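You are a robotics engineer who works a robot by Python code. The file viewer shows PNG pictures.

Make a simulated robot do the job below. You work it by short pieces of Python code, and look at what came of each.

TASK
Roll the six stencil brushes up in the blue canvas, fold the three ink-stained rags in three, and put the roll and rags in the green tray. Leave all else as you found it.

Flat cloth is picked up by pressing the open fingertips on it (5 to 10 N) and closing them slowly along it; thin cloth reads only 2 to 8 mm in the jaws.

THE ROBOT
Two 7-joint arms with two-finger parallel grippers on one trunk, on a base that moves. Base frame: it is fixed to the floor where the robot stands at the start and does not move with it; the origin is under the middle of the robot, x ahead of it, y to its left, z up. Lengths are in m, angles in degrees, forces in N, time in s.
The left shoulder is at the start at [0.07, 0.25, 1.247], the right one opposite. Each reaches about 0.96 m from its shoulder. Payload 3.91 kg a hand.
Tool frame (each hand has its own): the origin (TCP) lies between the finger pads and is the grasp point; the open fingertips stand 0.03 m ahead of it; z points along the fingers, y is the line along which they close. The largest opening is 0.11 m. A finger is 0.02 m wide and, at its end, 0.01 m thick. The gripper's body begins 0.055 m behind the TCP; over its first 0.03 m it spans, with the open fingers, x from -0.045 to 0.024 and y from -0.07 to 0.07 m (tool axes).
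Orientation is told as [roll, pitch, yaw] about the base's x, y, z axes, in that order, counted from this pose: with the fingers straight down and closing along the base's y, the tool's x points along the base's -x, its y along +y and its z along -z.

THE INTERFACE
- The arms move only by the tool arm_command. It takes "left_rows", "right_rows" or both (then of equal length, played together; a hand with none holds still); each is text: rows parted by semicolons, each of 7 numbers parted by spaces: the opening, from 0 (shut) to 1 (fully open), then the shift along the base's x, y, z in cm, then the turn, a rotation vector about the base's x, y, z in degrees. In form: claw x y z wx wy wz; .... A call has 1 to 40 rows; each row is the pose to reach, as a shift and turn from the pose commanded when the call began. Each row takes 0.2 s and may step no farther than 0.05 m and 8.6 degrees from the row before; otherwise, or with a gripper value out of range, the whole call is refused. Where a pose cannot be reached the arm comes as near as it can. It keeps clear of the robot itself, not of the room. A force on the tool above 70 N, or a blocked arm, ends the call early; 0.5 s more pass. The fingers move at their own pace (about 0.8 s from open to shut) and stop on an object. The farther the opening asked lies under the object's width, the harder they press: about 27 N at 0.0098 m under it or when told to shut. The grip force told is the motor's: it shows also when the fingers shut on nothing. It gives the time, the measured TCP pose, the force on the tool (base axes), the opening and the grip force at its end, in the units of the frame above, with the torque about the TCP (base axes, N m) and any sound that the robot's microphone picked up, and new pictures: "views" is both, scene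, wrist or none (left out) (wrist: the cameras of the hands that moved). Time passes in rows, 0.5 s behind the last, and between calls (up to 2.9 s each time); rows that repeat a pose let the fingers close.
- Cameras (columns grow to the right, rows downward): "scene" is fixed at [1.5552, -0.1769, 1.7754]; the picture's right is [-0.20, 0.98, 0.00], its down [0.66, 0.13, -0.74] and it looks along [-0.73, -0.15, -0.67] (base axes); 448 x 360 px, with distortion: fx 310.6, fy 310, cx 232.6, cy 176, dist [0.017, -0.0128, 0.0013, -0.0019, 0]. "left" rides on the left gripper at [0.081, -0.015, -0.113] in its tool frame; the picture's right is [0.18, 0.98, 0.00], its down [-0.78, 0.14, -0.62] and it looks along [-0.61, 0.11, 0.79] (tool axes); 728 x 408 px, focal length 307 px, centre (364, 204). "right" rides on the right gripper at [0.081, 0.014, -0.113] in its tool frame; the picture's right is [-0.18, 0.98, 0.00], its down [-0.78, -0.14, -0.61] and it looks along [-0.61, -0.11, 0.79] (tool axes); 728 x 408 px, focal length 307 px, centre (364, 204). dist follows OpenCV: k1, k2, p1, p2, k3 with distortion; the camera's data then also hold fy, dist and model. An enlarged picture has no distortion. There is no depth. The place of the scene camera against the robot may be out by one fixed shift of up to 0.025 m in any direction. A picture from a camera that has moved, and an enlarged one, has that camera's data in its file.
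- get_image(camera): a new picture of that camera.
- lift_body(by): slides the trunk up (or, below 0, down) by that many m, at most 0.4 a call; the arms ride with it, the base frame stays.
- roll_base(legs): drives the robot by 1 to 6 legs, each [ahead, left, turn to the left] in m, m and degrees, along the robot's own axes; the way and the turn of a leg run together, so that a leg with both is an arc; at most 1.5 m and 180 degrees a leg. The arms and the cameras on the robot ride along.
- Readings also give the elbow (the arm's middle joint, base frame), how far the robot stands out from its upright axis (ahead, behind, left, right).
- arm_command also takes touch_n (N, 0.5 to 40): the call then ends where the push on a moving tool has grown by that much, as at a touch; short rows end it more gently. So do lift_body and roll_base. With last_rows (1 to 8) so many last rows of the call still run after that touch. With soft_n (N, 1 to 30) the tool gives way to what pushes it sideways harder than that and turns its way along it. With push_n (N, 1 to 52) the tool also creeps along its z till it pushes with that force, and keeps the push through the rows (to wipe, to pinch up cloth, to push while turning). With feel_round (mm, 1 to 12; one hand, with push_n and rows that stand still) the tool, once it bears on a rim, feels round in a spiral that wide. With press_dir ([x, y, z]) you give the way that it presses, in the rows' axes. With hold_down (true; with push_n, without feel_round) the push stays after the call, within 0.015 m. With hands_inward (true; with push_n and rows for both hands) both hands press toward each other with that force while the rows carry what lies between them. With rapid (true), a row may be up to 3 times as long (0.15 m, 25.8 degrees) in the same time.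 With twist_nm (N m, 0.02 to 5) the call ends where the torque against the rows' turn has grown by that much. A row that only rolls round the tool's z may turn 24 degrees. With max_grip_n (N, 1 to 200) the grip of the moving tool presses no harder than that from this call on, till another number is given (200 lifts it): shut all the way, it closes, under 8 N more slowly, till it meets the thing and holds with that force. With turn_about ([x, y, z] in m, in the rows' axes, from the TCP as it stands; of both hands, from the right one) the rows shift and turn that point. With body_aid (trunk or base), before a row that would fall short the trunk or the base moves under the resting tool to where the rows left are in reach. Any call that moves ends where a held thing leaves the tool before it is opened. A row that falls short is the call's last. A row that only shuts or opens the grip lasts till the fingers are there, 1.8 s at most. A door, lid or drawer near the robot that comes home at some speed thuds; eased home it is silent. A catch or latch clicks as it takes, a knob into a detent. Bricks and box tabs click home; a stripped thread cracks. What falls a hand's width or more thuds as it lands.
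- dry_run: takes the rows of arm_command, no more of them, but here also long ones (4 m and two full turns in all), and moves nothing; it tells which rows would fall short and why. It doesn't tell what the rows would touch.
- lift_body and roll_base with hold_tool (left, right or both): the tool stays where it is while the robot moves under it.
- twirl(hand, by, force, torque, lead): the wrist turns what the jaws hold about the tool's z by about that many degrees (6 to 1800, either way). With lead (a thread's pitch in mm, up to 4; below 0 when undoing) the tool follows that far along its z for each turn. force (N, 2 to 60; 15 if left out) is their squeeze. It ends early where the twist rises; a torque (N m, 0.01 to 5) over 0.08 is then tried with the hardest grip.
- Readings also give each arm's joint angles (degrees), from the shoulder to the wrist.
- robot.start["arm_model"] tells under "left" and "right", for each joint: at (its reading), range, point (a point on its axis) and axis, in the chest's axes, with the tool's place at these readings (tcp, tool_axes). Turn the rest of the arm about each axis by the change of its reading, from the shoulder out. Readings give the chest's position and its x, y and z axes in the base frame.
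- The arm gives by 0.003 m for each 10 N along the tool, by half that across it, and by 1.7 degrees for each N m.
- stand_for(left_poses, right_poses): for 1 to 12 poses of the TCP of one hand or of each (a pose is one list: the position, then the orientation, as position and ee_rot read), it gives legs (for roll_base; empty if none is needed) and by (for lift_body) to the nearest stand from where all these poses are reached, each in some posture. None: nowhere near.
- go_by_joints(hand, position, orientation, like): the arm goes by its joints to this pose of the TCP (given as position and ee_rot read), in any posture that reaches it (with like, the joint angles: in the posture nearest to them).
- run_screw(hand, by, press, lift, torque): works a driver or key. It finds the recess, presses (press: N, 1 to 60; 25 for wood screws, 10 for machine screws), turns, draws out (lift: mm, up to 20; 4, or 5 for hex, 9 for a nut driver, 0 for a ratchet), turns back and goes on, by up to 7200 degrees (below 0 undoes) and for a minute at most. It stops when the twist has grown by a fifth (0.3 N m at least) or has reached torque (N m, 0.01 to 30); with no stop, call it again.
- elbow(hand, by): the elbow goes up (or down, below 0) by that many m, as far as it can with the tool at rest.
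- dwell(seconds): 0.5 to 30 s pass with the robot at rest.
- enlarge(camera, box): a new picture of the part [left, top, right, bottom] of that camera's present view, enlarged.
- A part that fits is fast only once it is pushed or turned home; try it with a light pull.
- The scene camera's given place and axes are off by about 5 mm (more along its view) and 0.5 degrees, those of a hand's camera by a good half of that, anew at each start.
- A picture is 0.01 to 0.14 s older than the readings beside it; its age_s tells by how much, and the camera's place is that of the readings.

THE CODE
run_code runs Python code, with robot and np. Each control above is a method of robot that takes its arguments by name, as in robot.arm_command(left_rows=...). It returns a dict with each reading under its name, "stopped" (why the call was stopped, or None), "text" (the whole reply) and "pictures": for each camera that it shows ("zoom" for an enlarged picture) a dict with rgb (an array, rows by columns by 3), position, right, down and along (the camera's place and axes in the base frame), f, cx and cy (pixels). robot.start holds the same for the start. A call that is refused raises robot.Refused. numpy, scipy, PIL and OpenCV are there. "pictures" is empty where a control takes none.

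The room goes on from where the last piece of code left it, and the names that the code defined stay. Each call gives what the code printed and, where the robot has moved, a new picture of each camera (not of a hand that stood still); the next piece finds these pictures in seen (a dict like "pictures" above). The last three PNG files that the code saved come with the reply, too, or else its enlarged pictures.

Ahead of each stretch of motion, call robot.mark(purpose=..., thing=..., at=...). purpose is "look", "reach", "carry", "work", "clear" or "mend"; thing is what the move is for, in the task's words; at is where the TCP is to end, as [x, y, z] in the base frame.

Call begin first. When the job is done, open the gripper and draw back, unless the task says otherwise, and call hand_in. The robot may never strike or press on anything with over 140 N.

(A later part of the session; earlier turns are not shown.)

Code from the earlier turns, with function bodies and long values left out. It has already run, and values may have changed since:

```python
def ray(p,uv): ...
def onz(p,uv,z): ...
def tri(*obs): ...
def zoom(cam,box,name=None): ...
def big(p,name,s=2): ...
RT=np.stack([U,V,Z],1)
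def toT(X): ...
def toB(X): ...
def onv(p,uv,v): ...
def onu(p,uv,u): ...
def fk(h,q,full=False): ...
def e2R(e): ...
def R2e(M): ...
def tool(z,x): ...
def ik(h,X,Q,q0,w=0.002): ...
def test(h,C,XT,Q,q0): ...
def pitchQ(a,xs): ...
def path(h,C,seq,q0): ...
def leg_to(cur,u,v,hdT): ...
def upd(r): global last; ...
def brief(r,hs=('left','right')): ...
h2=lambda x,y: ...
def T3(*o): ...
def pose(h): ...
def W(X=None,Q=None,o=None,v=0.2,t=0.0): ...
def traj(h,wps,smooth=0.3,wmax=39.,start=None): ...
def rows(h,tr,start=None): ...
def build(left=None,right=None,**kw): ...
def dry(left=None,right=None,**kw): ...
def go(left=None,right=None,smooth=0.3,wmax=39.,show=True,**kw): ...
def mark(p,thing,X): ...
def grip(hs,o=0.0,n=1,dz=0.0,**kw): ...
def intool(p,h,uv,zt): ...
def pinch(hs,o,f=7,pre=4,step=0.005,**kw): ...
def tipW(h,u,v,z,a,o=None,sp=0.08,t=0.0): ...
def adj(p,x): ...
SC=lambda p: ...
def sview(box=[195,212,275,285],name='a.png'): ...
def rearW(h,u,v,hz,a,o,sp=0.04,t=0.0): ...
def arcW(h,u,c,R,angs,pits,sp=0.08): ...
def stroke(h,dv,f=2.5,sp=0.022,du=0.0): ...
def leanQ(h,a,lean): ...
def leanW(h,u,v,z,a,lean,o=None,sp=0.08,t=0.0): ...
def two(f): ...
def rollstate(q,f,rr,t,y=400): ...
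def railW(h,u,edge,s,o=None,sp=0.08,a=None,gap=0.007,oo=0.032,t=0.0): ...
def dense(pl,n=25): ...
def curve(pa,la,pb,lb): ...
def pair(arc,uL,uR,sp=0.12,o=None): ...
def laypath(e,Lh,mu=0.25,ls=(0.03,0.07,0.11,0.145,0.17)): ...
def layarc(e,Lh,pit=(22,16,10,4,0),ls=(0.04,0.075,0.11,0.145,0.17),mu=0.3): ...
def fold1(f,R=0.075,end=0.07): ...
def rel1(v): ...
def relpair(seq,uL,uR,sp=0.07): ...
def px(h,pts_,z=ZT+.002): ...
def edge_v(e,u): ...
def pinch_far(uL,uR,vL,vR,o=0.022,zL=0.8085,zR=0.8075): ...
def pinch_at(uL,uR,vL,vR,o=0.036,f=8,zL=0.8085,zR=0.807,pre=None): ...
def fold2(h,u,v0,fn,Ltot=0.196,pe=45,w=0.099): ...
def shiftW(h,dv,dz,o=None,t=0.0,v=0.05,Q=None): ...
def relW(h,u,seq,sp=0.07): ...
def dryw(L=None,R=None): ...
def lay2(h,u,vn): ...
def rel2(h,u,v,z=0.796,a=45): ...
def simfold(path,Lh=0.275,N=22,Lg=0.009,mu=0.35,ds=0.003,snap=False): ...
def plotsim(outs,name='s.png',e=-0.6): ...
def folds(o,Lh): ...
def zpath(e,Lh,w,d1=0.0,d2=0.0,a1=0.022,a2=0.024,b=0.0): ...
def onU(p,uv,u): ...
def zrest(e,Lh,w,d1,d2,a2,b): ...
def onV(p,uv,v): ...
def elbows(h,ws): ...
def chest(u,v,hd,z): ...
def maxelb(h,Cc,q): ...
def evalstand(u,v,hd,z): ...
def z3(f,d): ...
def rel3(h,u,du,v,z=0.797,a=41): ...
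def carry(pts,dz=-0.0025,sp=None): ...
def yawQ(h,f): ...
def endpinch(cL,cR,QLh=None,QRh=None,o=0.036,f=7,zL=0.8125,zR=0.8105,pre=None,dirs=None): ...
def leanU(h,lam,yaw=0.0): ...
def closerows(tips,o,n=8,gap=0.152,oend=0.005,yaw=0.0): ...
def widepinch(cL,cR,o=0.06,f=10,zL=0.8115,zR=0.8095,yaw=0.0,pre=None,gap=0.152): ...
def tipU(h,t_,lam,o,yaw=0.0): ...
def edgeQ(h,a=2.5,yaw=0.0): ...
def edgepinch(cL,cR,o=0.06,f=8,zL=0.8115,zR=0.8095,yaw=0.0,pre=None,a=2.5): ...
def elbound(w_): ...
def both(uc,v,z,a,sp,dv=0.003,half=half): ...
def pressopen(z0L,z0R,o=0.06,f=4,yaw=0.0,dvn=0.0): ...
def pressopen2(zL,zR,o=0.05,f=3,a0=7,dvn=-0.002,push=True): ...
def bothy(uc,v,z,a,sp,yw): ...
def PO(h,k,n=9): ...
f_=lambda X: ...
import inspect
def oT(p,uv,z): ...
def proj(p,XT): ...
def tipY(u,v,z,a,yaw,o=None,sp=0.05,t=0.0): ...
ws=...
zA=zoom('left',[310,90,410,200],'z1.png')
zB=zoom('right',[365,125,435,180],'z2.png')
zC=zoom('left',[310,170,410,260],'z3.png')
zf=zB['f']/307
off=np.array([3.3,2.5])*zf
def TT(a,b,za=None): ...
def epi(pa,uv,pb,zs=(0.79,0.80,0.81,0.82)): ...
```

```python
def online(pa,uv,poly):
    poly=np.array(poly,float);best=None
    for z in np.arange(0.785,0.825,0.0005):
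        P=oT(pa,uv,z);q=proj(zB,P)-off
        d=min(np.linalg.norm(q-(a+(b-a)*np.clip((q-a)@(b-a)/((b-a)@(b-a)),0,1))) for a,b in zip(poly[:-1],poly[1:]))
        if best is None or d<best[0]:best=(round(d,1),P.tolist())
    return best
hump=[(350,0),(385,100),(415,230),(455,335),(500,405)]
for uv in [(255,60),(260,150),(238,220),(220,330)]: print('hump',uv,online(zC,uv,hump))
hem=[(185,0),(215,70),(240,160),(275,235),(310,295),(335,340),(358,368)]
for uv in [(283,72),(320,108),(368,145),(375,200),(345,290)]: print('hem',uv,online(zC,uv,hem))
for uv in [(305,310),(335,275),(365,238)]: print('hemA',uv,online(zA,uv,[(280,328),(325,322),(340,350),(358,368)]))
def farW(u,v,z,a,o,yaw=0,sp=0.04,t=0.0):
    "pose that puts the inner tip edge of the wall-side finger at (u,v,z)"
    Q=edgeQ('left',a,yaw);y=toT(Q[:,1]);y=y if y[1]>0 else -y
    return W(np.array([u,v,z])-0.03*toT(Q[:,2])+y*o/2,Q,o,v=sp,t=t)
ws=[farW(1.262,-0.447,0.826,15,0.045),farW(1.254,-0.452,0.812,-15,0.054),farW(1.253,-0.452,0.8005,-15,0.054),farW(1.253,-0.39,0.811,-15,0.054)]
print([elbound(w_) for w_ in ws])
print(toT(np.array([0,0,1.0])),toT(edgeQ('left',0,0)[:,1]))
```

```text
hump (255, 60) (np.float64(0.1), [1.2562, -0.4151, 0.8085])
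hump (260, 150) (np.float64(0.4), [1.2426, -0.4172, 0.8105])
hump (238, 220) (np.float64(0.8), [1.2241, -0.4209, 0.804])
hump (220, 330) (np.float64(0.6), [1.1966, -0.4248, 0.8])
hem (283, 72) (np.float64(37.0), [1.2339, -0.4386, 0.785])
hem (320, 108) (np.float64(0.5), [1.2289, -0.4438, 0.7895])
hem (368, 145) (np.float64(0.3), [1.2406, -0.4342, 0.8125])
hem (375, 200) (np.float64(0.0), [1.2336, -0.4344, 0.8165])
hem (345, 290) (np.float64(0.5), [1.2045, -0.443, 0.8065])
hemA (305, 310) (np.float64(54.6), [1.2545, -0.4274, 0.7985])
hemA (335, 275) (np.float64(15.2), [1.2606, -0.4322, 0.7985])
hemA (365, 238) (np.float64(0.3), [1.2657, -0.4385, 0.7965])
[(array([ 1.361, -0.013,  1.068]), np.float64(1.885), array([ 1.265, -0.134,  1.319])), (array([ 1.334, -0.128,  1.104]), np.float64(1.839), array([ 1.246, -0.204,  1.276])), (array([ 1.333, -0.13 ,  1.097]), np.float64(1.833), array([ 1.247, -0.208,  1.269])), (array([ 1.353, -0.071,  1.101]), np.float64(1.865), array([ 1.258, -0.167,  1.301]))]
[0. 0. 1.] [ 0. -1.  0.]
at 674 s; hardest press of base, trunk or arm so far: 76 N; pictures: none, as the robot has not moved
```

```python
ws=[farW(1.272,-0.438,0.834,30,0.036,yaw=2,t=0.3),farW(1.262,-0.447,0.828,13,0.045,t=0.45),farW(1.254,-0.453,0.814,-10,0.054,t=0.6),farW(1.252,-0.453,0.8025,-15,0.054,t=0.45)]
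mark('mend','yellow rag (turned-back hem)',ws[-1]['X'])
zA0,zC0,zB0=zA,zC,zB
r=go(left=ws)
zA=zoom('left',[320,90,470,250],'z1.png')
zB=zoom('right',[350,120,440,190],'z2.png')
```

```text
t 676.9 stopped: None []
  left [ 1.2518 -0.4346  0.8383] rot [-14.9, -0.2, -169.0] F [ 0.2 -0.1  0.3] open 0.0547 grip 0.1 q [ 88.  53. -99.  87.  93. -93. -74.]
at 677 s; hardest press of base, trunk or arm so far: 76 N; pictures: scene, left, z1.png, z2.png
```

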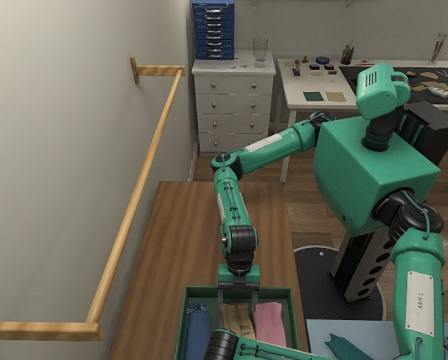

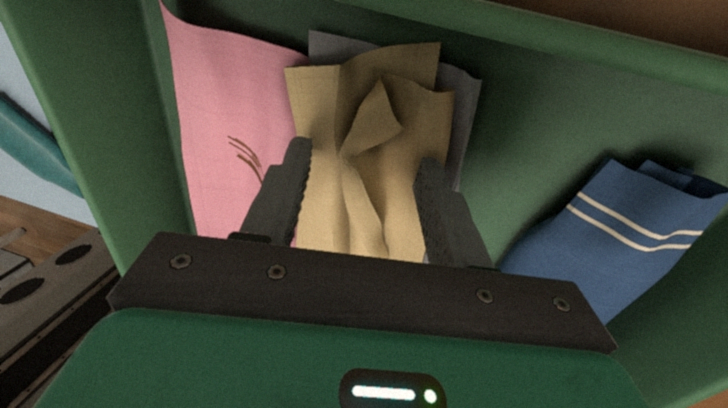

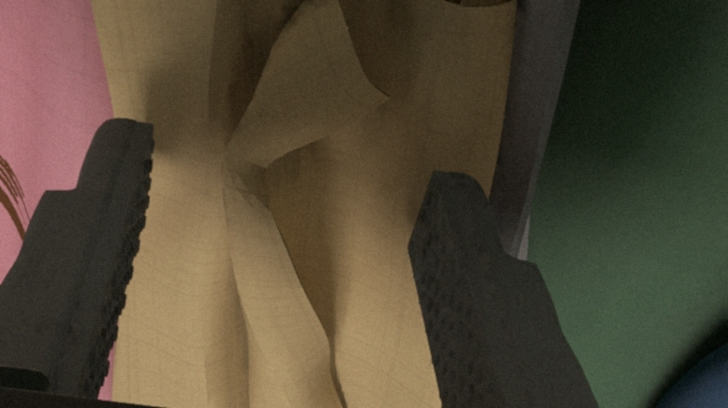

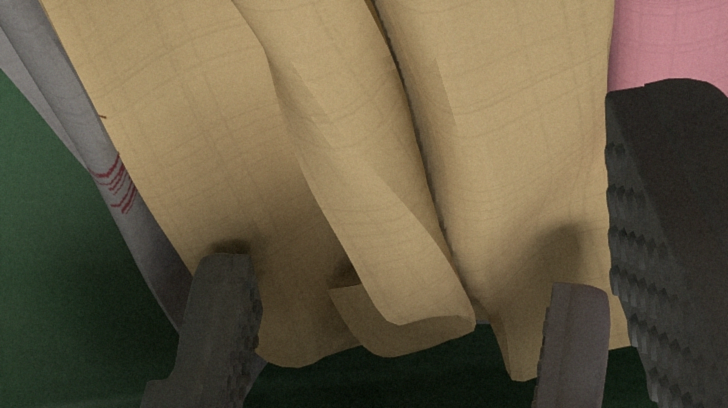

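```python
zf=zB['f']/307;off=np.array([3.3,2.5])*zf
print('corner',TT((390,97),(329,288)), T3((zA,(390,97)),(zA0,(392,205))))
for a in [(268,168),(268,200),(225,160),(225,185)]:
    print(a,TT(a,(395,325)),TT(a,(474,325)))
hem=[(265,45),(300,160),(345,250),(395,325)]
for uv in [(270,210),(300,275),(328,340),(340,400)]: print('hem',uv,online(zA,uv,hem))
print('peak via two left views',T3((zA,(268,200)),(zC0,(368,145))),T3((zA,(268,168)),(zA0,(305,310))),T3((zA,(225,175)),(zC0,(283,72))))
X,Q=pose('left');y=toT(Q[:,1]);y=y if y[1]>0 else -y
for s in (-1,1):
  for du in (0.008,-0.008):
    P=X+0.03*toT(Q[:,2])+s*y*0.0273+[du,0,0];print(s,du,P.round(4),proj(zA,P).round(0),(proj(zB,P)-off).round(0))
```

```text
corner (array([ 1.2698, -0.4418,  0.7942]), [0.0008, 0.0008]) (array([ 1.271 , -0.4428,  0.7965]), [0.0003, 0.0003])
(268, 168) (array([ 1.2564, -0.4263,  0.8136]), [0.0026, 0.0026]) (array([ 1.2565, -0.419 ,  0.8143]), [0.0047, 0.0047])
(268, 200) (array([ 1.2511, -0.4272,  0.8167]), [0.0017, 0.0017]) (array([ 1.2512, -0.42  ,  0.8175]), [0.0055, 0.0055])
(225, 160) (array([ 1.2561, -0.4221,  0.815 ]), [0.007, 0.007]) (array([ 1.2562, -0.4147,  0.8152]), [0.0003, 0.0003])
(225, 185) (array([ 1.252 , -0.4228,  0.8173]), [0.0063, 0.0063]) (array([ 1.252 , -0.4155,  0.8177]), [0.0009, 0.0009])
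hem (270, 210) (np.float64(14.0), [1.2497, -0.4265, 0.818])
hem (300, 275) (np.float64(0.2), [1.2331, -0.4351, 0.8135])
hem (328, 340) (np.float64(0.1), [1.2031, -0.4443, 0.796])
hem (340, 400) (np.float64(44.0), [1.1879, -0.4519, 0.8])
peak via two left views (array([ 1.2515, -0.4256,  0.8211]), [0.002, 0.002]) (array([ 1.2553, -0.423 ,  0.8051]), [0.0033, 0.0033]) (array([ 1.255 , -0.416 ,  0.8141]), [0.0024, 0.0024])
-1 0.008 [ 1.2598 -0.4532  0.8023] [421. 170.] [265. 303.]
-1 -0.008 [ 1.2438 -0.4532  0.8023] [400. 233.] [256. 257.]
1 0.008 [ 1.2596 -0.4005  0.8163] [157. 127.] [549. 330.]
1 -0.008 [ 1.2436 -0.4005  0.8163] [150. 195.] [551. 284.]
at 677 s; hardest press of base, trunk or arm so far: 76 N; pictures: none, as the robot has not moved
```

```python
ws=[farW(1.255,-0.434,0.803,-15,0.054,sp=0.035,t=0.5),farW(1.257,-0.421,0.8075,-15,0.054,sp=0.035),farW(1.258,-0.409,0.8115,-13,0.054,sp=0.035),farW(1.258,-0.399,0.811,-10,0.054,sp=0.035)]
mark('mend','yellow rag (turned-back hem)',ws[-1]['X'])
r=go(left=ws)
zA=zoom('left',[320,60,520,250],'z1.png')
zB=zoom('right',[345,90,465,190],'z2.png')
```

```text
t 679.2 stopped: None []
  left [ 1.2583 -0.3773  0.8451] rot [-10.1, 0.2, -169.0] F [ 0.4 -0.2 -0.1] open 0.0547 grip 0.0 q [ 88.  63. -98. 100.  90. -90. -71.]
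at 679 s; hardest press of base, trunk or arm so far: 76 N; pictures: scene, left, z1.png, z2.png
```

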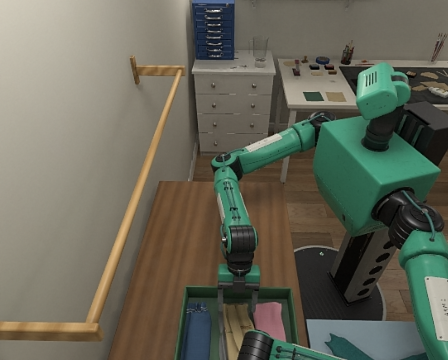

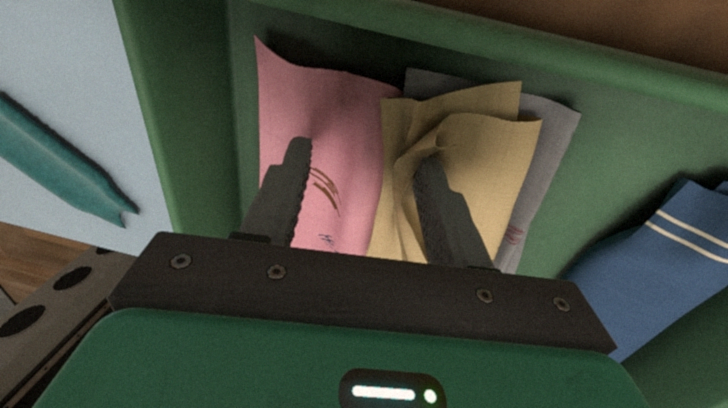

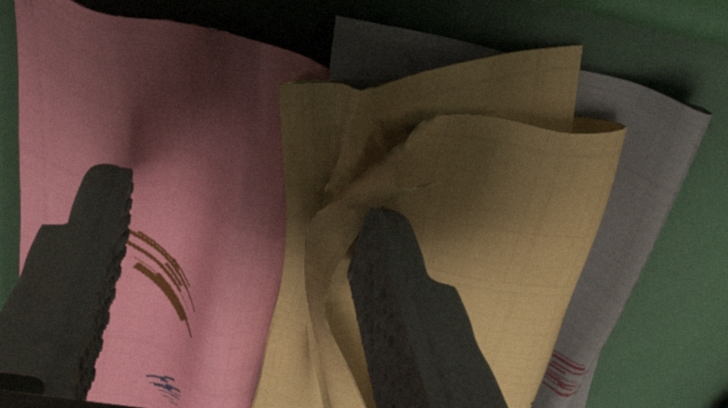

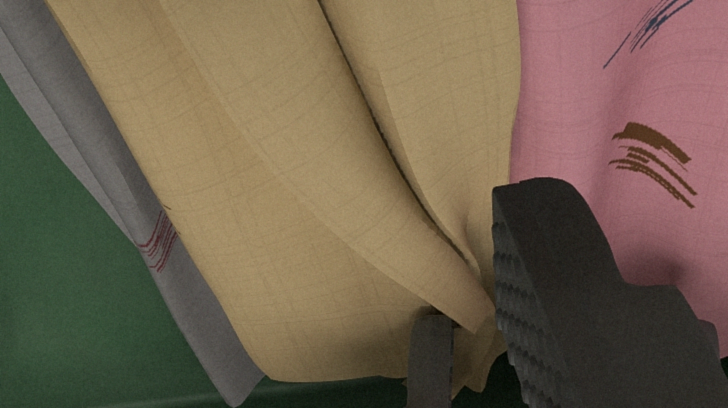

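```python
for nm,uv in [('farfold end',(625,128)),('innerhem',(582,46)),('nearfold end',(281,84)),('greyfar',(710,114)),('corner?',(428,186)),('flap edge',(430,120))]:
    print(nm,[oT(zA,uv,z).tolist() for z in (0.79,0.797,0.805)])
zf=zB['f']/307;off=np.array([3.3,2.5])*zf
print('farmark',oT(zB,np.array([168,208])+off,0.7963))
zD=zoom('right',[290,0,470,190],'z1.png')
zE=zoom('left',[380,100,480,200],'z2.png')
sview([190,280,300,360])
```

```text
farfold end [[1.2938, -0.4566, 0.79], [1.2956, -0.4536, 0.797], [1.2978, -0.4501, 0.805]]
innerhem [[1.3091, -0.4384, 0.79], [1.3103, -0.4361, 0.797], [1.3117, -0.4334, 0.805]]
nearfold end [[1.2842, -0.3726, 0.79], [1.2865, -0.373, 0.797], [1.2891, -0.3735, 0.805]]
greyfar [[1.3014, -0.4728, 0.79], [1.3029, -0.4691, 0.797], [1.3047, -0.4648, 0.805]]
corner? [[1.2671, -0.4172, 0.79], [1.2701, -0.4157, 0.797], [1.2735, -0.4141, 0.805]]
flap edge [[1.2844, -0.4115, 0.79], [1.2866, -0.4103, 0.797], [1.2892, -0.4089, 0.805]]
farmark [ 1.2076 -0.4683  0.7963]
at 679 s; hardest press of base, trunk or arm so far: 76 N; pictures: z1.png, z2.png, a.png
```

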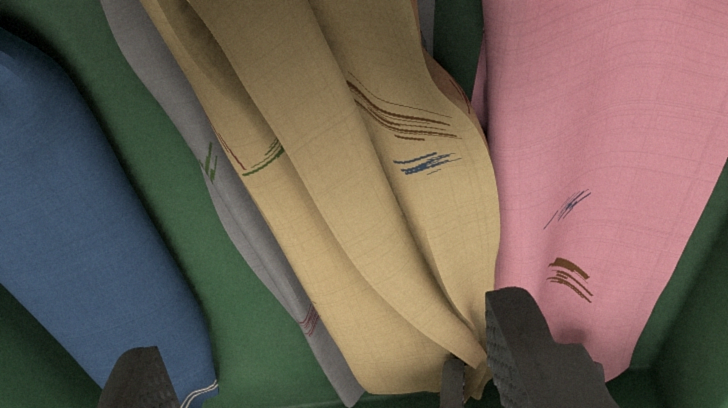

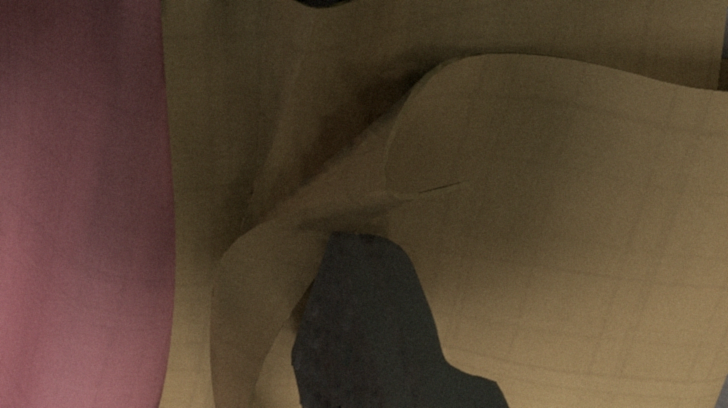

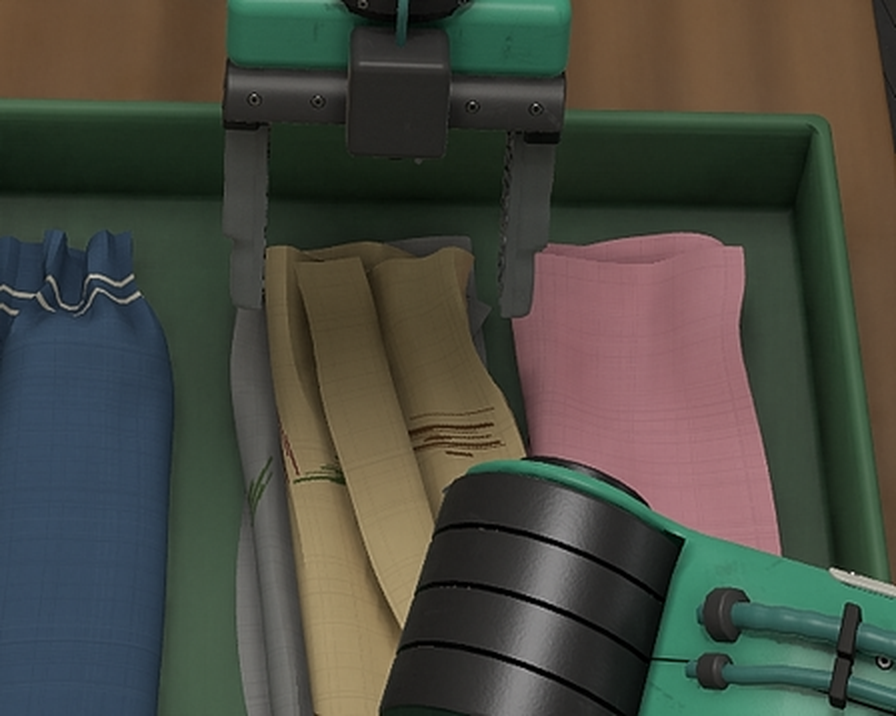

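```python
ws=[farW(1.258,-0.398,0.820,-10,0.050,sp=0.03,t=0.5),farW(1.258,-0.399,0.828,-10,0.044,sp=0.03,t=0.4)]
mark('mend','yellow rag (turned-back hem)',ws[-1]['X'])
r=go(left=ws)
zA=zoom('left',[330,90,490,230],'z1.png')
zB=zoom('right',[365,125,465,205],'z2.png')
```

```text
t 680.7 stopped: None []
  left [ 1.2581 -0.3823  0.8608] rot [-9.9, -0.1, -169.3] F [ 0.4 -0.3 -0.4] open 0.0448 grip 0.0 q [ 89.  63. -97.  99.  91. -91. -72.]
at 681 s; hardest press of base, trunk or arm so far: 76 N; pictures: scene, left, z1.png, z2.png
```

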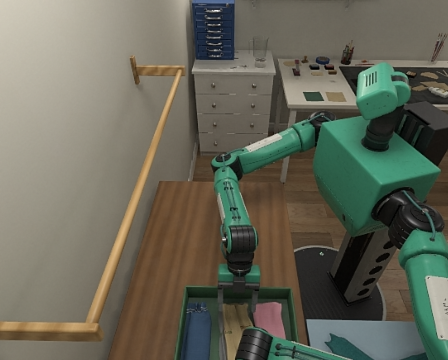

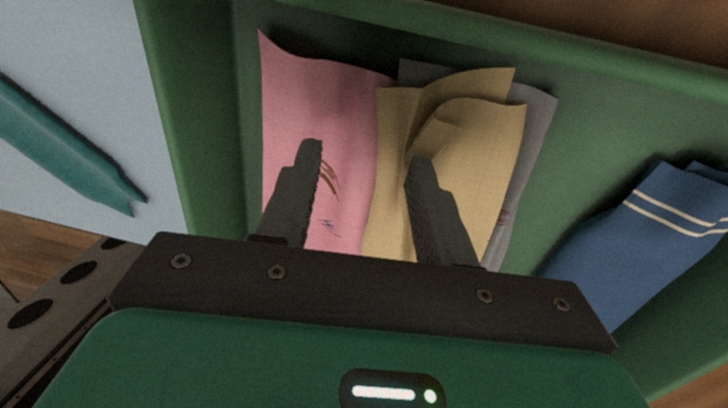

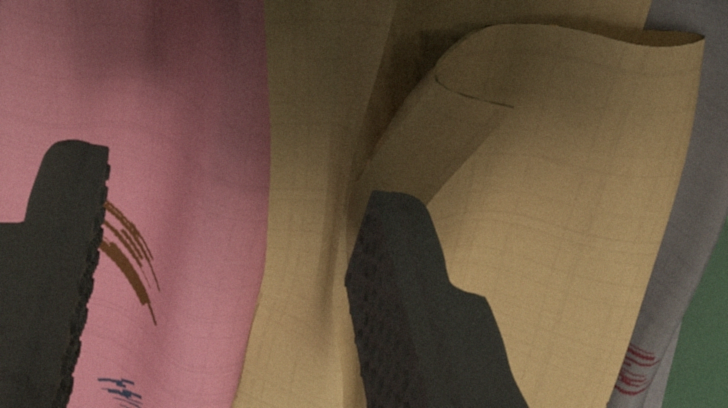

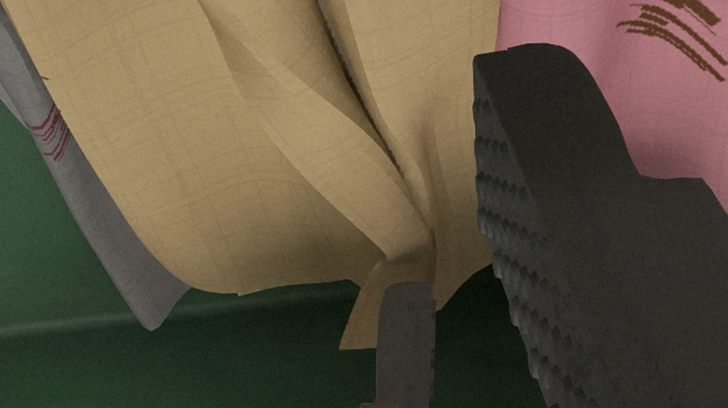

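```python
zf=zB['f']/307;off=np.array([3.3,2.5])*zf
print('corner',TT((515,106),(340,350)))
for uv in [(470,97),(437,75),(455,42),(510,25),(600,38),(703,38)]:
    print(uv,epi(zA,uv,zB,zs=(0.80,0.81,0.82)))
for uv in [(470,155),(430,200)]:
    print('hem',uv,online(zA,uv,[(340,350),(355,305),(385,260)]))
zA2=zoom('left',[400,85,490,165],'z1.png')
zB2=zoom('right',[395,160,440,200],'z2.png')
```

```text
corner (array([ 1.285 , -0.4204,  0.8215]), [0.0007, 0.0007])
(470, 97) [([1.2771, -0.417], [340.0, 251.0]), ([1.2807, -0.4153], [353.0, 296.0]), ([1.2842, -0.4136], [366.0, 340.0])]
(437, 75) [([1.2798, -0.4094], [373.0, 253.0]), ([1.2832, -0.4082], [384.0, 297.0]), ([1.2866, -0.4069], [395.0, 342.0])]
(455, 42) [([1.2867, -0.4107], [368.0, 270.0]), ([1.2898, -0.4094], [379.0, 312.0]), ([1.2928, -0.4081], [390.0, 355.0])]
(510, 25) [([1.2921, -0.4194], [331.0, 286.0]), ([1.2948, -0.4176], [344.0, 327.0]), ([1.2975, -0.4158], [357.0, 368.0])]
(600, 38) [([1.2935, -0.4359], [263.0, 297.0]), ([1.2961, -0.4331], [279.0, 337.0]), ([1.2988, -0.4303], [296.0, 378.0])]
(703, 38) [([1.2976, -0.4531], [194.0, 314.0]), ([1.3, -0.4494], [213.0, 353.0]), ([1.3024, -0.4456], [233.0, 392.0])]
hem (470, 155) (np.float64(0.5), [1.2739, -0.4171, 0.82])
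hem (430, 200) (np.float64(0.1), [1.2629, -0.4133, 0.819])
at 681 s; hardest press of base, trunk or arm so far: 76 N; pictures: z1.png, z2.png
```

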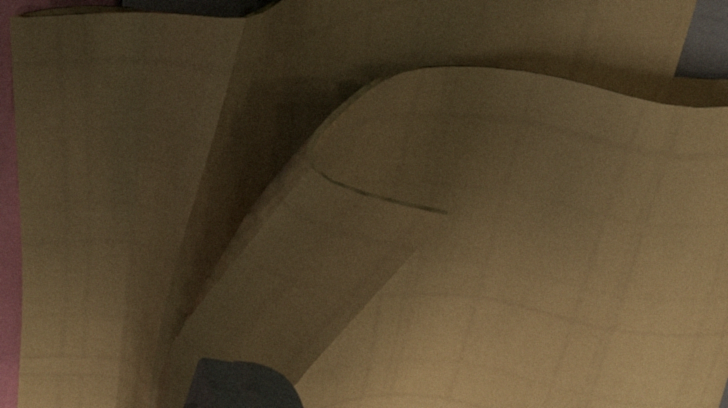

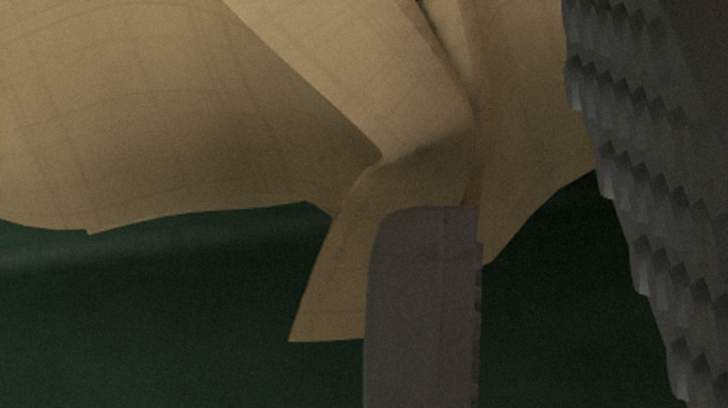

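```python
print([oT(zA,uv,0.812).tolist() for uv in [(437,70),(400,115),(365,178)]])
yw=-15;a_=-12;o=0.034
Qg=edgeQ('left',a_,yw);yv=toT(Qg[:,1]);yv=yv if yv[1]>0 else -yv
N=np.array([1.278,-0.3985,0.8135]);F=N-yv*o;print(F)
ws=[farW(1.260,-0.404,0.833,-11,0.040,yaw=-3,t=0.25),farW(F[0],F[1],0.832,a_,o,yaw=yw,sp=0.05,t=0.6),farW(*F,a_,o,yaw=yw,sp=0.04)]
mark('mend','yellow rag (turned-back hem)',ws[-1]['X'])
r=go(left=ws)
zA=zoom('left',[310,90,450,210],'z1.png')
zB=zoom('right',[375,135,455,200],'z2.png')
```

```text
[[1.2848, -0.4077, 0.812], [1.275, -0.4037, 0.812], [1.2608, -0.4009, 0.812]]
[ 1.2694 -0.4306  0.8064]
t 683.3 stopped: None []
  left [ 1.2712 -0.4207  0.8398] rot [-12.1, 0.1, 175.7] F [0.2 0.2 0.3] open 0.0338 grip 0.0 q [ 88.  56. -99.  91.  89. -91. -89.]
at 683 s; hardest press of base, trunk or arm so far: 76 N; pictures: scene, left, z1.png, z2.png
```

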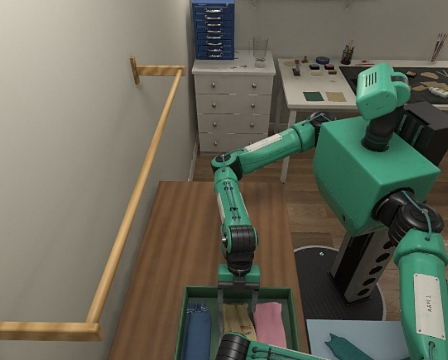

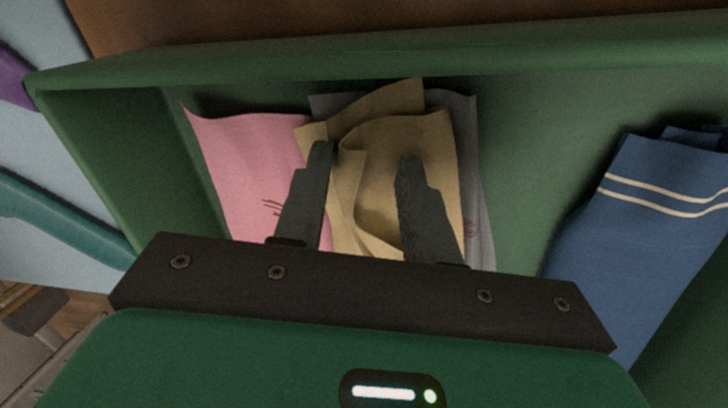

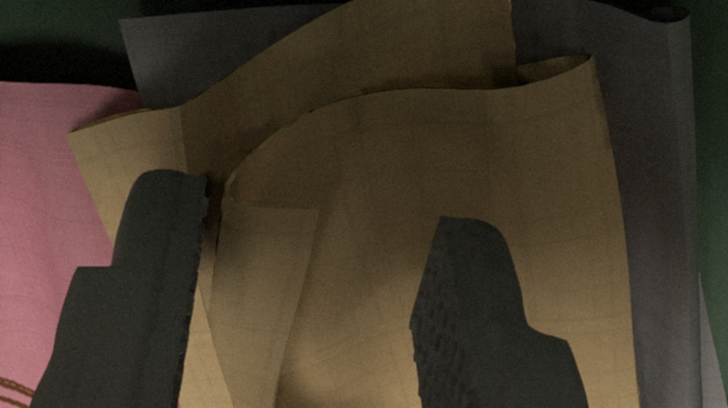

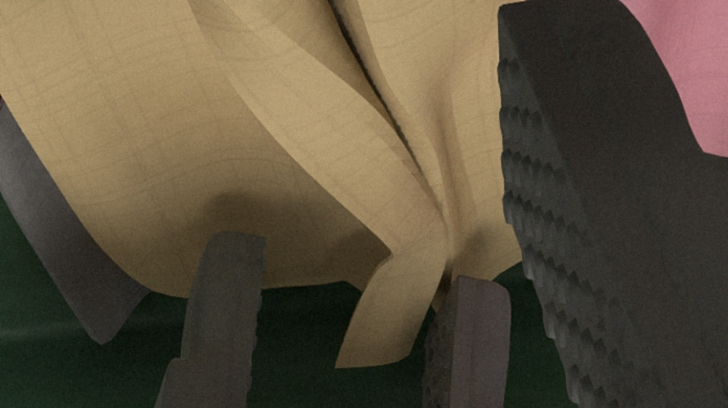

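```python
F1=F+yv*0.022+[0.001,0,0.001];print(F1)
ws=[farW(*F1,a_,0.022,yaw=yw,sp=0.025,t=0.8)]
r=go(left=ws)
zA=zoom('left',[310,90,450,210],'z1.png')
zB=zoom('right',[375,135,455,200],'z2.png')
```

```text
[ 1.276  -0.4098  0.812 ]
t 684.7 stopped: None []
  left [ 1.2777 -0.4063  0.8431] rot [-12.1, -0.1, 175.7] F [ 0.1 -0.3  0.1] open 0.0228 grip 0.0 q [ 88.  59. -99.  93.  89. -92. -89.]
at 685 s; hardest press of base, trunk or arm so far: 76 N; pictures: scene, left, z1.png, z2.png
```

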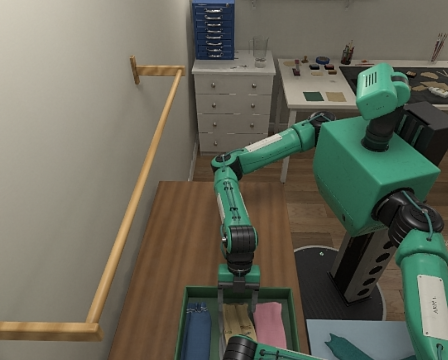

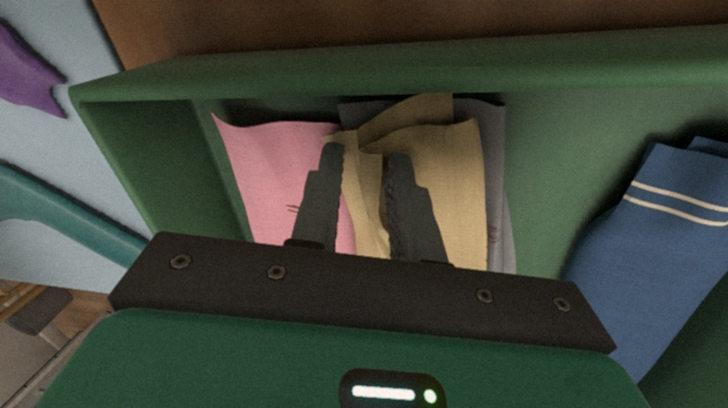

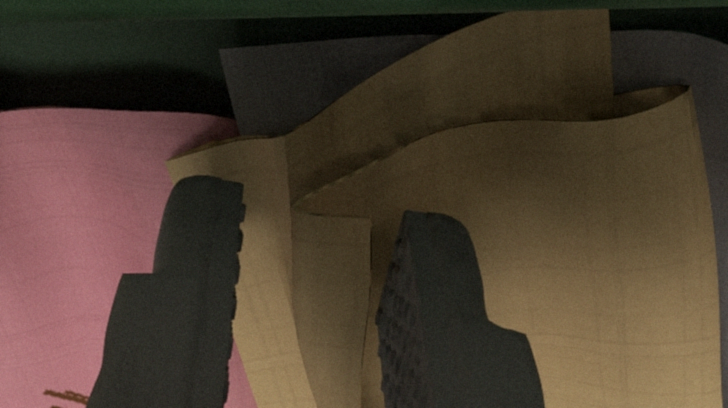

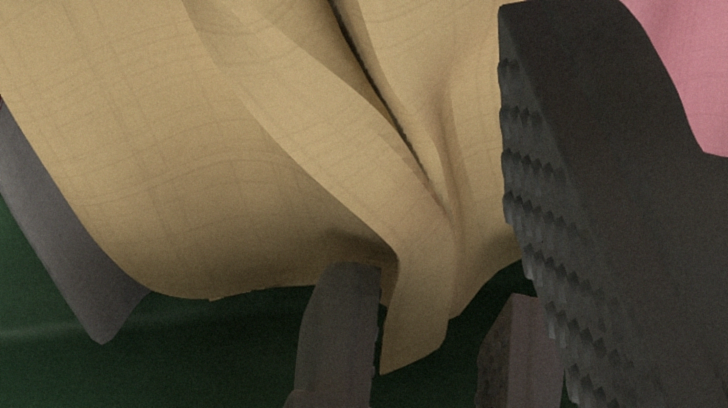

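```python
F2=F1+yv*0.004+[0,0,0.002]
ws=[farW(*(F1+yv*0.002+[0,0,0.001]),a_,0.010,yaw=yw,sp=0.025,t=0.6),farW(*F2,a_,0.0,yaw=yw,sp=0.025,t=0.6)]
ws.append(dict(ws[-1],t=0.4))
r=go(left=ws,max_grip_n=20)
zA=zoom('left',[310,90,450,210],'z1.png')
zB=zoom('right',[375,135,455,200],'z2.png')
```

```text
t 687.0 stopped: None []
  left [ 1.2758 -0.4116  0.8442] rot [-11.9, 0.0, 176.0] F [ 0.4 -0.1  0. ] open 0.0019 grip 16.1 q [ 88.  58. -98.  92.  89. -92. -89.]
at 687 s; hardest press of base, trunk or arm so far: 76 N; pictures: scene, left, z1.png, z2.png
```

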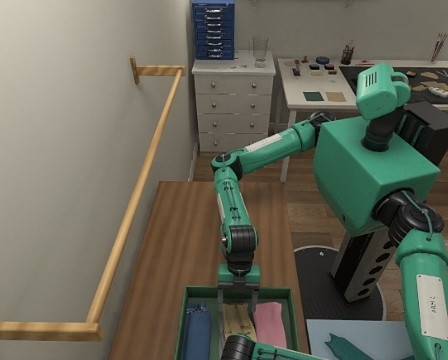

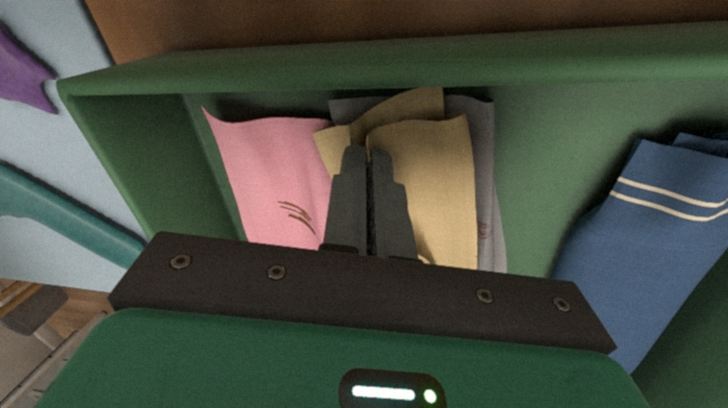

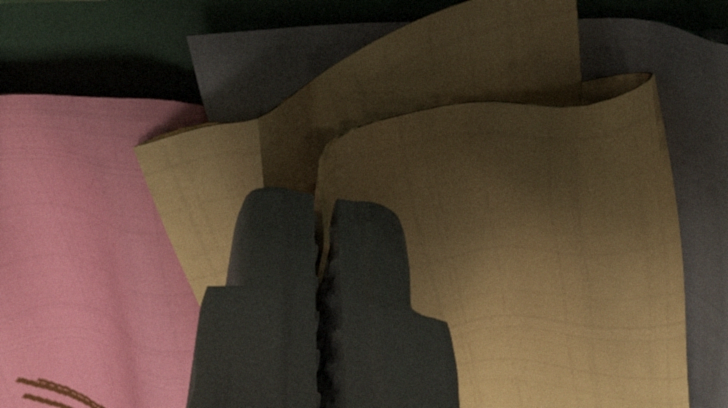

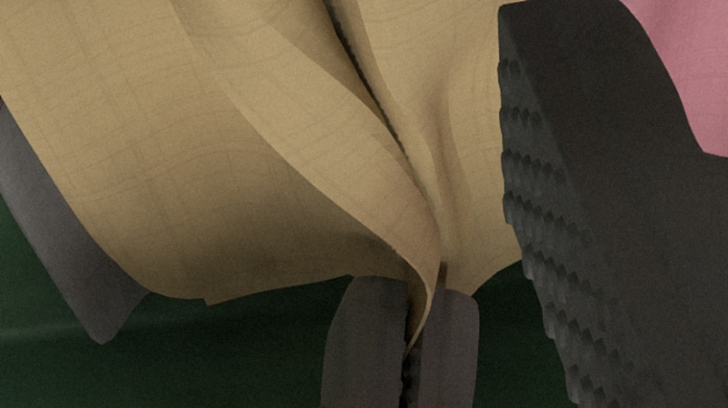

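```python
wl=tipY(1.277,-0.412,0.838,0,-5,sp=0.04,t=1.0)
wr=W([1.058,-0.462,0.895],edgeQ('right',0,0),0.05,v=0.07,t=1.0)
print(elbound(wl))
mark('mend','yellow rag (turned-back hem)',wr['X'])
r=go(left=[wl],right=[wr])
zR1=zoom('right',[270,30,470,250],'z1.png')
zA=zoom('left',[300,70,500,260],'z2.png')
sview([190,280,300,360])
```

```text
(array([ 1.357, -0.052,  1.093]), np.float64(1.879), array([ 1.259, -0.148,  1.317]))
t 688.8 stopped: None []
  left [ 1.2765 -0.4118  0.8684] rot [0.0, 0.1, -174.2] F [ 0.9 -0.2  0.1] open 0.0019 grip 16.7 q [ 90.  64. -97.  98.  89. -83. -79.]
  right [ 1.0578 -0.4623  0.895 ] rot [-0.2, 0.2, 10.9] F [-0.  -0.2  0.3] open 0.0517 grip 0.1 q [ 83. -10. -83.  69.  80. -95.   5.]
at 689 s; hardest press of base, trunk or arm so far: 76 N; pictures: scene, right, left, z1.png, z2.png, a.png
```

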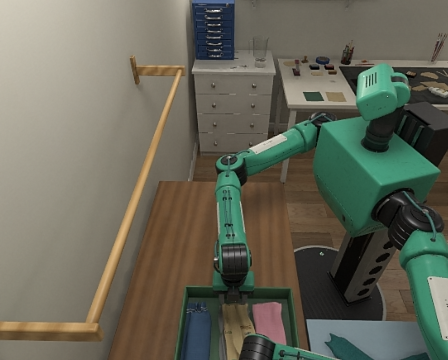

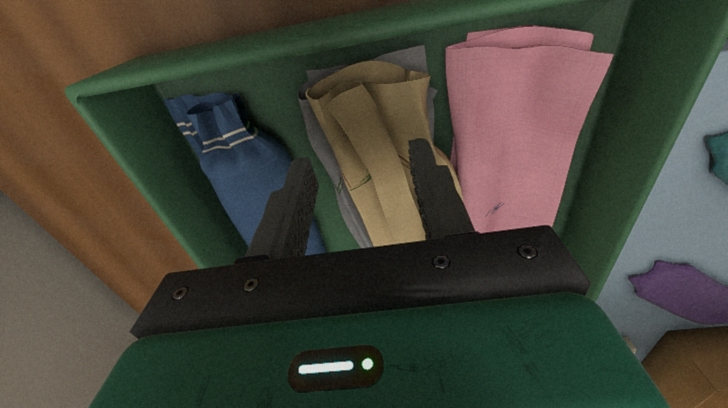

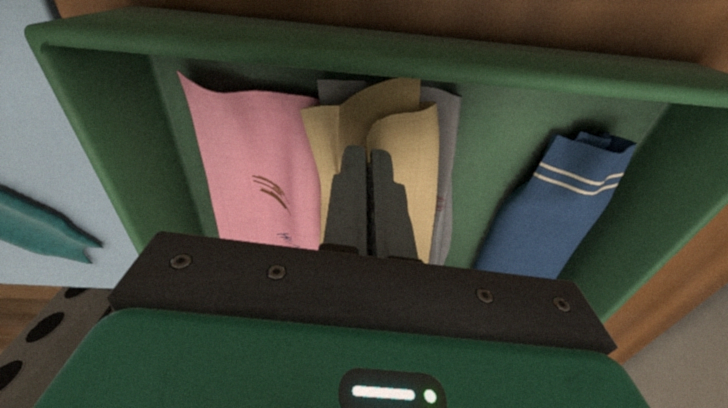

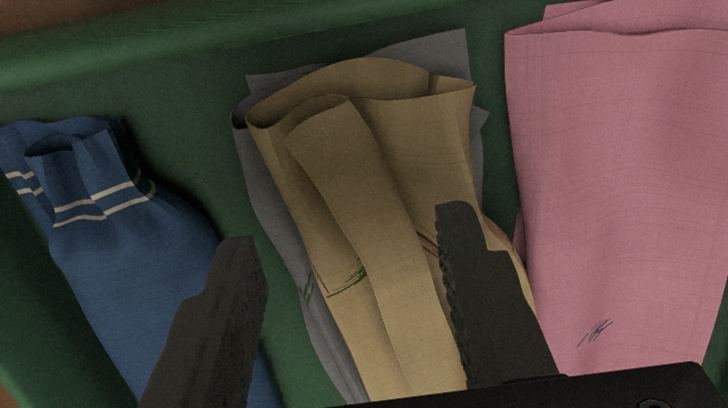

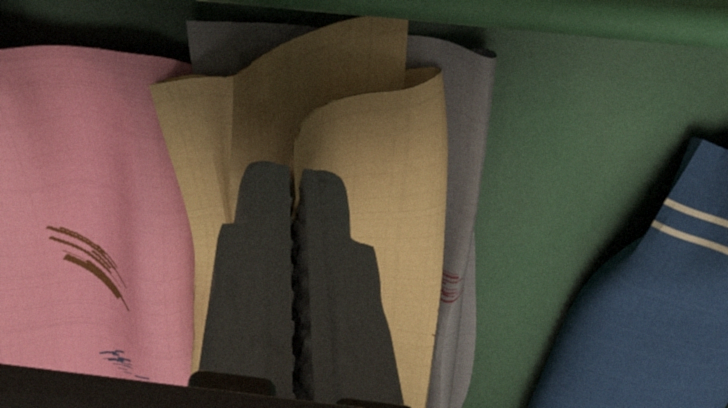

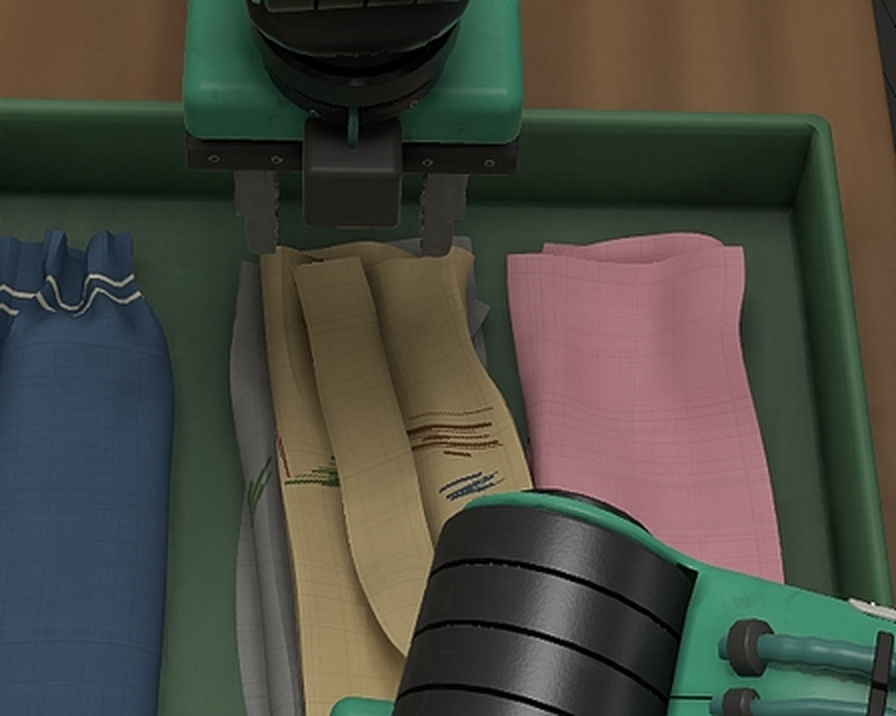

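```python
zS=zoom('scene',[212,296,262,346],'z1.png')
zR2=zoom('right',[290,55,410,175],'z2.png')
X,Q=pose('right');y=toT(Q[:,1]);y=y if y[1]>0 else -y
for s in (-1,1):
  for du in (0.008,-0.008):
    P=X+0.03*toT(Q[:,2])+s*y*0.0255+[du,0,0];print(s,du,P.round(4),proj(zS,P).round(0),proj(zR1,P).round(0))
```

```text
-1 0.008 [ 1.0658 -0.4879  0.8651] [148.  79.] [271. 277.]
-1 -0.008 [ 1.0498 -0.4879  0.8651] [149.  42.] [256. 230.]
1 0.008 [ 1.0657 -0.4369  0.8649] [272.  81.] [441. 250.]
1 -0.008 [ 1.0497 -0.4369  0.8649] [271.  43.] [436. 200.]
at 689 s; hardest press of base, trunk or arm so far: 76 N; pictures: z1.png, z2.png
```

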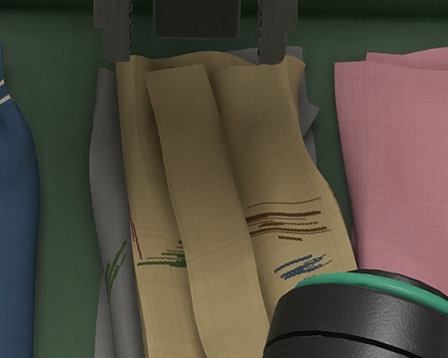

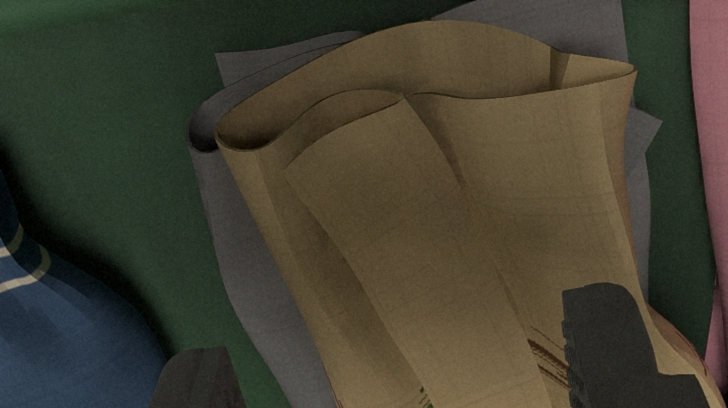

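```python
offS=np.array([15,17.5])
def TS(a,b): 
    X,e=T3((zS,np.array(a)+offS),(zR2,b));return X.round(4),e
print('corner',TS((145,72),(284,172)))
print('crease',TS((205,65),(404,95)))
print('farfold',TS((116,62),(217,138)))
print('nearfold',TS((303,60),(636,70)))
print('flap edge valley',TS((133,66),(255,150)))
print('greycorner',TS((302,48),(622,-2)))
print('green/hem',TS((184,250),(425,395)))
print('green start',T3((zS,np.array((138,264))+offS),(zR1,(329,294))))
print('green at hem',T3((zS,np.array((186,264))+offS),(zR1,(366,277))))
for uv in [(320,220),(360,275),(400,350)]:
    print('hem',uv,[(oT(zR2,uv,z).tolist(),(proj(zS,oT(zR2,uv,z))-offS).round(0).tolist()) for z in (0.795,0.80,0.805,0.81)])
```

```text
corner (array([ 1.0446, -0.484 ,  0.811 ]), [0.0001, 0.0001])
crease (array([ 1.0371, -0.4586,  0.8024]), [0.0009, 0.0009])
farfold (array([ 1.0377, -0.4966,  0.8052]), [0.0004, 0.0004])
nearfold (array([ 1.038 , -0.4158,  0.8095]), [0.001, 0.001])
flap edge valley (array([ 1.0405, -0.4893,  0.8077]), [0.0001, 0.0001])
greycorner (array([ 1.0279, -0.4159,  0.7995]), [0.0013, 0.0013])
green/hem (array([ 1.1109, -0.4672,  0.7908]), [0.0008, 0.0008])
green start (array([ 1.1201, -0.4846,  0.7988]), [0.0008, 0.0008])
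green at hem (array([ 1.1176, -0.466 ,  0.7935]), [0.0005, 0.0005])
hem (320, 220) [([1.0614, -0.4822, 0.795], [149.0, 127.0]), ([1.0594, -0.4814, 0.8], [151.0, 117.0]), ([1.0575, -0.4805, 0.805], [153.0, 107.0]), ([1.0555, -0.4797, 0.81], [154.0, 98.0])]
hem (360, 275) [([1.0753, -0.4764, 0.795], [162.0, 159.0]), ([1.073, -0.4757, 0.8], [163.0, 149.0]), ([1.0707, -0.475, 0.805], [165.0, 138.0]), ([1.0684, -0.4743, 0.81], [167.0, 128.0])]
hem (400, 350) [([1.0953, -0.4712, 0.795], [173.0, 207.0]), ([1.0925, -0.4706, 0.8], [174.0, 195.0]), ([1.0898, -0.4701, 0.805], [176.0, 184.0]), ([1.087, -0.4695, 0.81], [177.0, 172.0])]
at 689 s; hardest press of base, trunk or arm so far: 76 N; pictures: none, as the robot has not moved
```

```python
def farH(h,u,v,z,a,o,yaw=0,sp=0.04,t=0.0):
    Q=edgeQ(h,a,yaw);y=toT(Q[:,1]);y=y if y[1]>0 else -y
    return W(np.array([u,v,z])-0.03*toT(Q[:,2])+y*o/2,Q,o,v=sp,t=t)
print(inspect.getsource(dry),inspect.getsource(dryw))
wr=[farH('right',1.13,-0.476,0.835,-10,0.056,yaw=12,sp=0.08,t=0.6),farH('right',1.142,-0.474,0.812,-14,0.056,yaw=18,t=0.5),farH('right',1.142,-0.474,0.803,-14,0.056,yaw=18),farH('right',1.12,-0.44,0.806,-14,0.056,yaw=18),farH('right',1.05,-0.45,0.812,-14,0.056,yaw=18)]
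print(dry(right=wr))
zR3=zoom('right',[325,150,445,260],'z1.png')
for uv in [(366,277),(385,330),(402,380),(412,398)]:
    print('hem',uv,[(oT(zR1,uv,z).tolist(),(proj(zS,oT(zR1,uv,z))-offS).round(0).tolist()) for z in (0.795,0.805,0.815)])
```

```text
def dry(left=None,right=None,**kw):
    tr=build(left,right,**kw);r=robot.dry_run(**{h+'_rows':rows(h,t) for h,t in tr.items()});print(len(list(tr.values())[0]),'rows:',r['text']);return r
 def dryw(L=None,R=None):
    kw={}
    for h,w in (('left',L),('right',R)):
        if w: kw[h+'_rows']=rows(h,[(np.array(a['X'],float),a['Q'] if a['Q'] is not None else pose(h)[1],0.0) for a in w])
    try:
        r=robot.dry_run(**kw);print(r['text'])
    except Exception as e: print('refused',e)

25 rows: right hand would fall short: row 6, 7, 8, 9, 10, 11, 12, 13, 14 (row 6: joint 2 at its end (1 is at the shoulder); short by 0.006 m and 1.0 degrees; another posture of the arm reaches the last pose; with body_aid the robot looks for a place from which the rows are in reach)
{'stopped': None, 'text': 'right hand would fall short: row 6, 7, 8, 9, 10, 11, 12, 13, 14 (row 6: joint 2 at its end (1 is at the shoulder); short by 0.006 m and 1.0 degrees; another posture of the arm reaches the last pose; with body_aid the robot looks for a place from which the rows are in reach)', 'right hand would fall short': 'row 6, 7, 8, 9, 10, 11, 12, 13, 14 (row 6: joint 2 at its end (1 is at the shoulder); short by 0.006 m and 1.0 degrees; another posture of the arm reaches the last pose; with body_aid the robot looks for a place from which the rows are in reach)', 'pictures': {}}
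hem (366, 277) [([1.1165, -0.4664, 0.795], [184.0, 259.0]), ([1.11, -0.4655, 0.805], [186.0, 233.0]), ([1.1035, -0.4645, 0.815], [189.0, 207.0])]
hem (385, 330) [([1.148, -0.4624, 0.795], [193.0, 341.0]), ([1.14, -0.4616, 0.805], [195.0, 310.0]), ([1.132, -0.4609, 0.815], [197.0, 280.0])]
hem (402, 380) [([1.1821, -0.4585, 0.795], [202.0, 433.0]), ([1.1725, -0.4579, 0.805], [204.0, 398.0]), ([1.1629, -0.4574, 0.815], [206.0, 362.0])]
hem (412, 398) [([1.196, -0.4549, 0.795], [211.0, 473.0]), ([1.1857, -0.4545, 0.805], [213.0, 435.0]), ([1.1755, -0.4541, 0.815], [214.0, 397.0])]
at 689 s; hardest press of base, trunk or arm so far: 76 N; pictures: scene, z1.png
```

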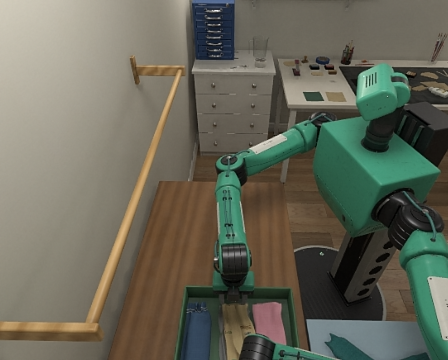

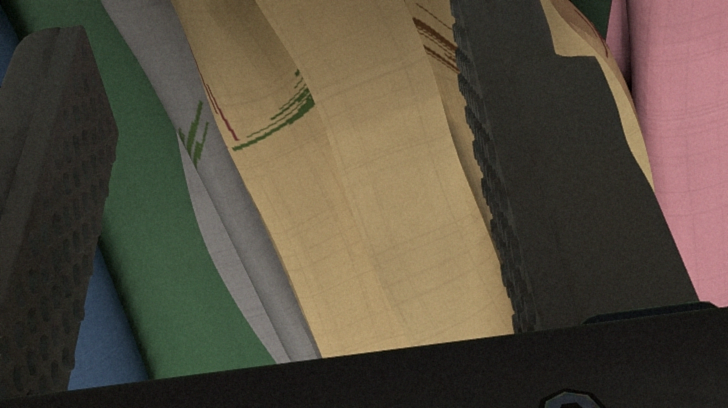

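```python
wr=[farH('right',1.068,-0.484,0.822,-15,0.056,yaw=12,sp=0.06,t=0.9)]
r=dry(right=wr)
if 'short' not in r['text']:
    mark('mend','yellow rag (turned-back hem)',wr[-1]['X'])
    go(right=wr)
    zR4=zoom('right',[270,40,430,230],'z1.png')
    zS2=zoom('scene',[212,296,262,346],'z2.png')
```

```text
6 rows: every row is in reach
t 690.3 stopped: None []
  right [ 1.0641 -0.4647  0.8576] rot [15.3, -0.2, 23.0] F [-0.3 -0.3  0.3] open 0.0555 grip 0.1 q [ 78. -13. -80.  55.  88. -97. -17.]
at 690 s; hardest press of base, trunk or arm so far: 76 N; pictures: scene, right, z1.png, z2.png
```

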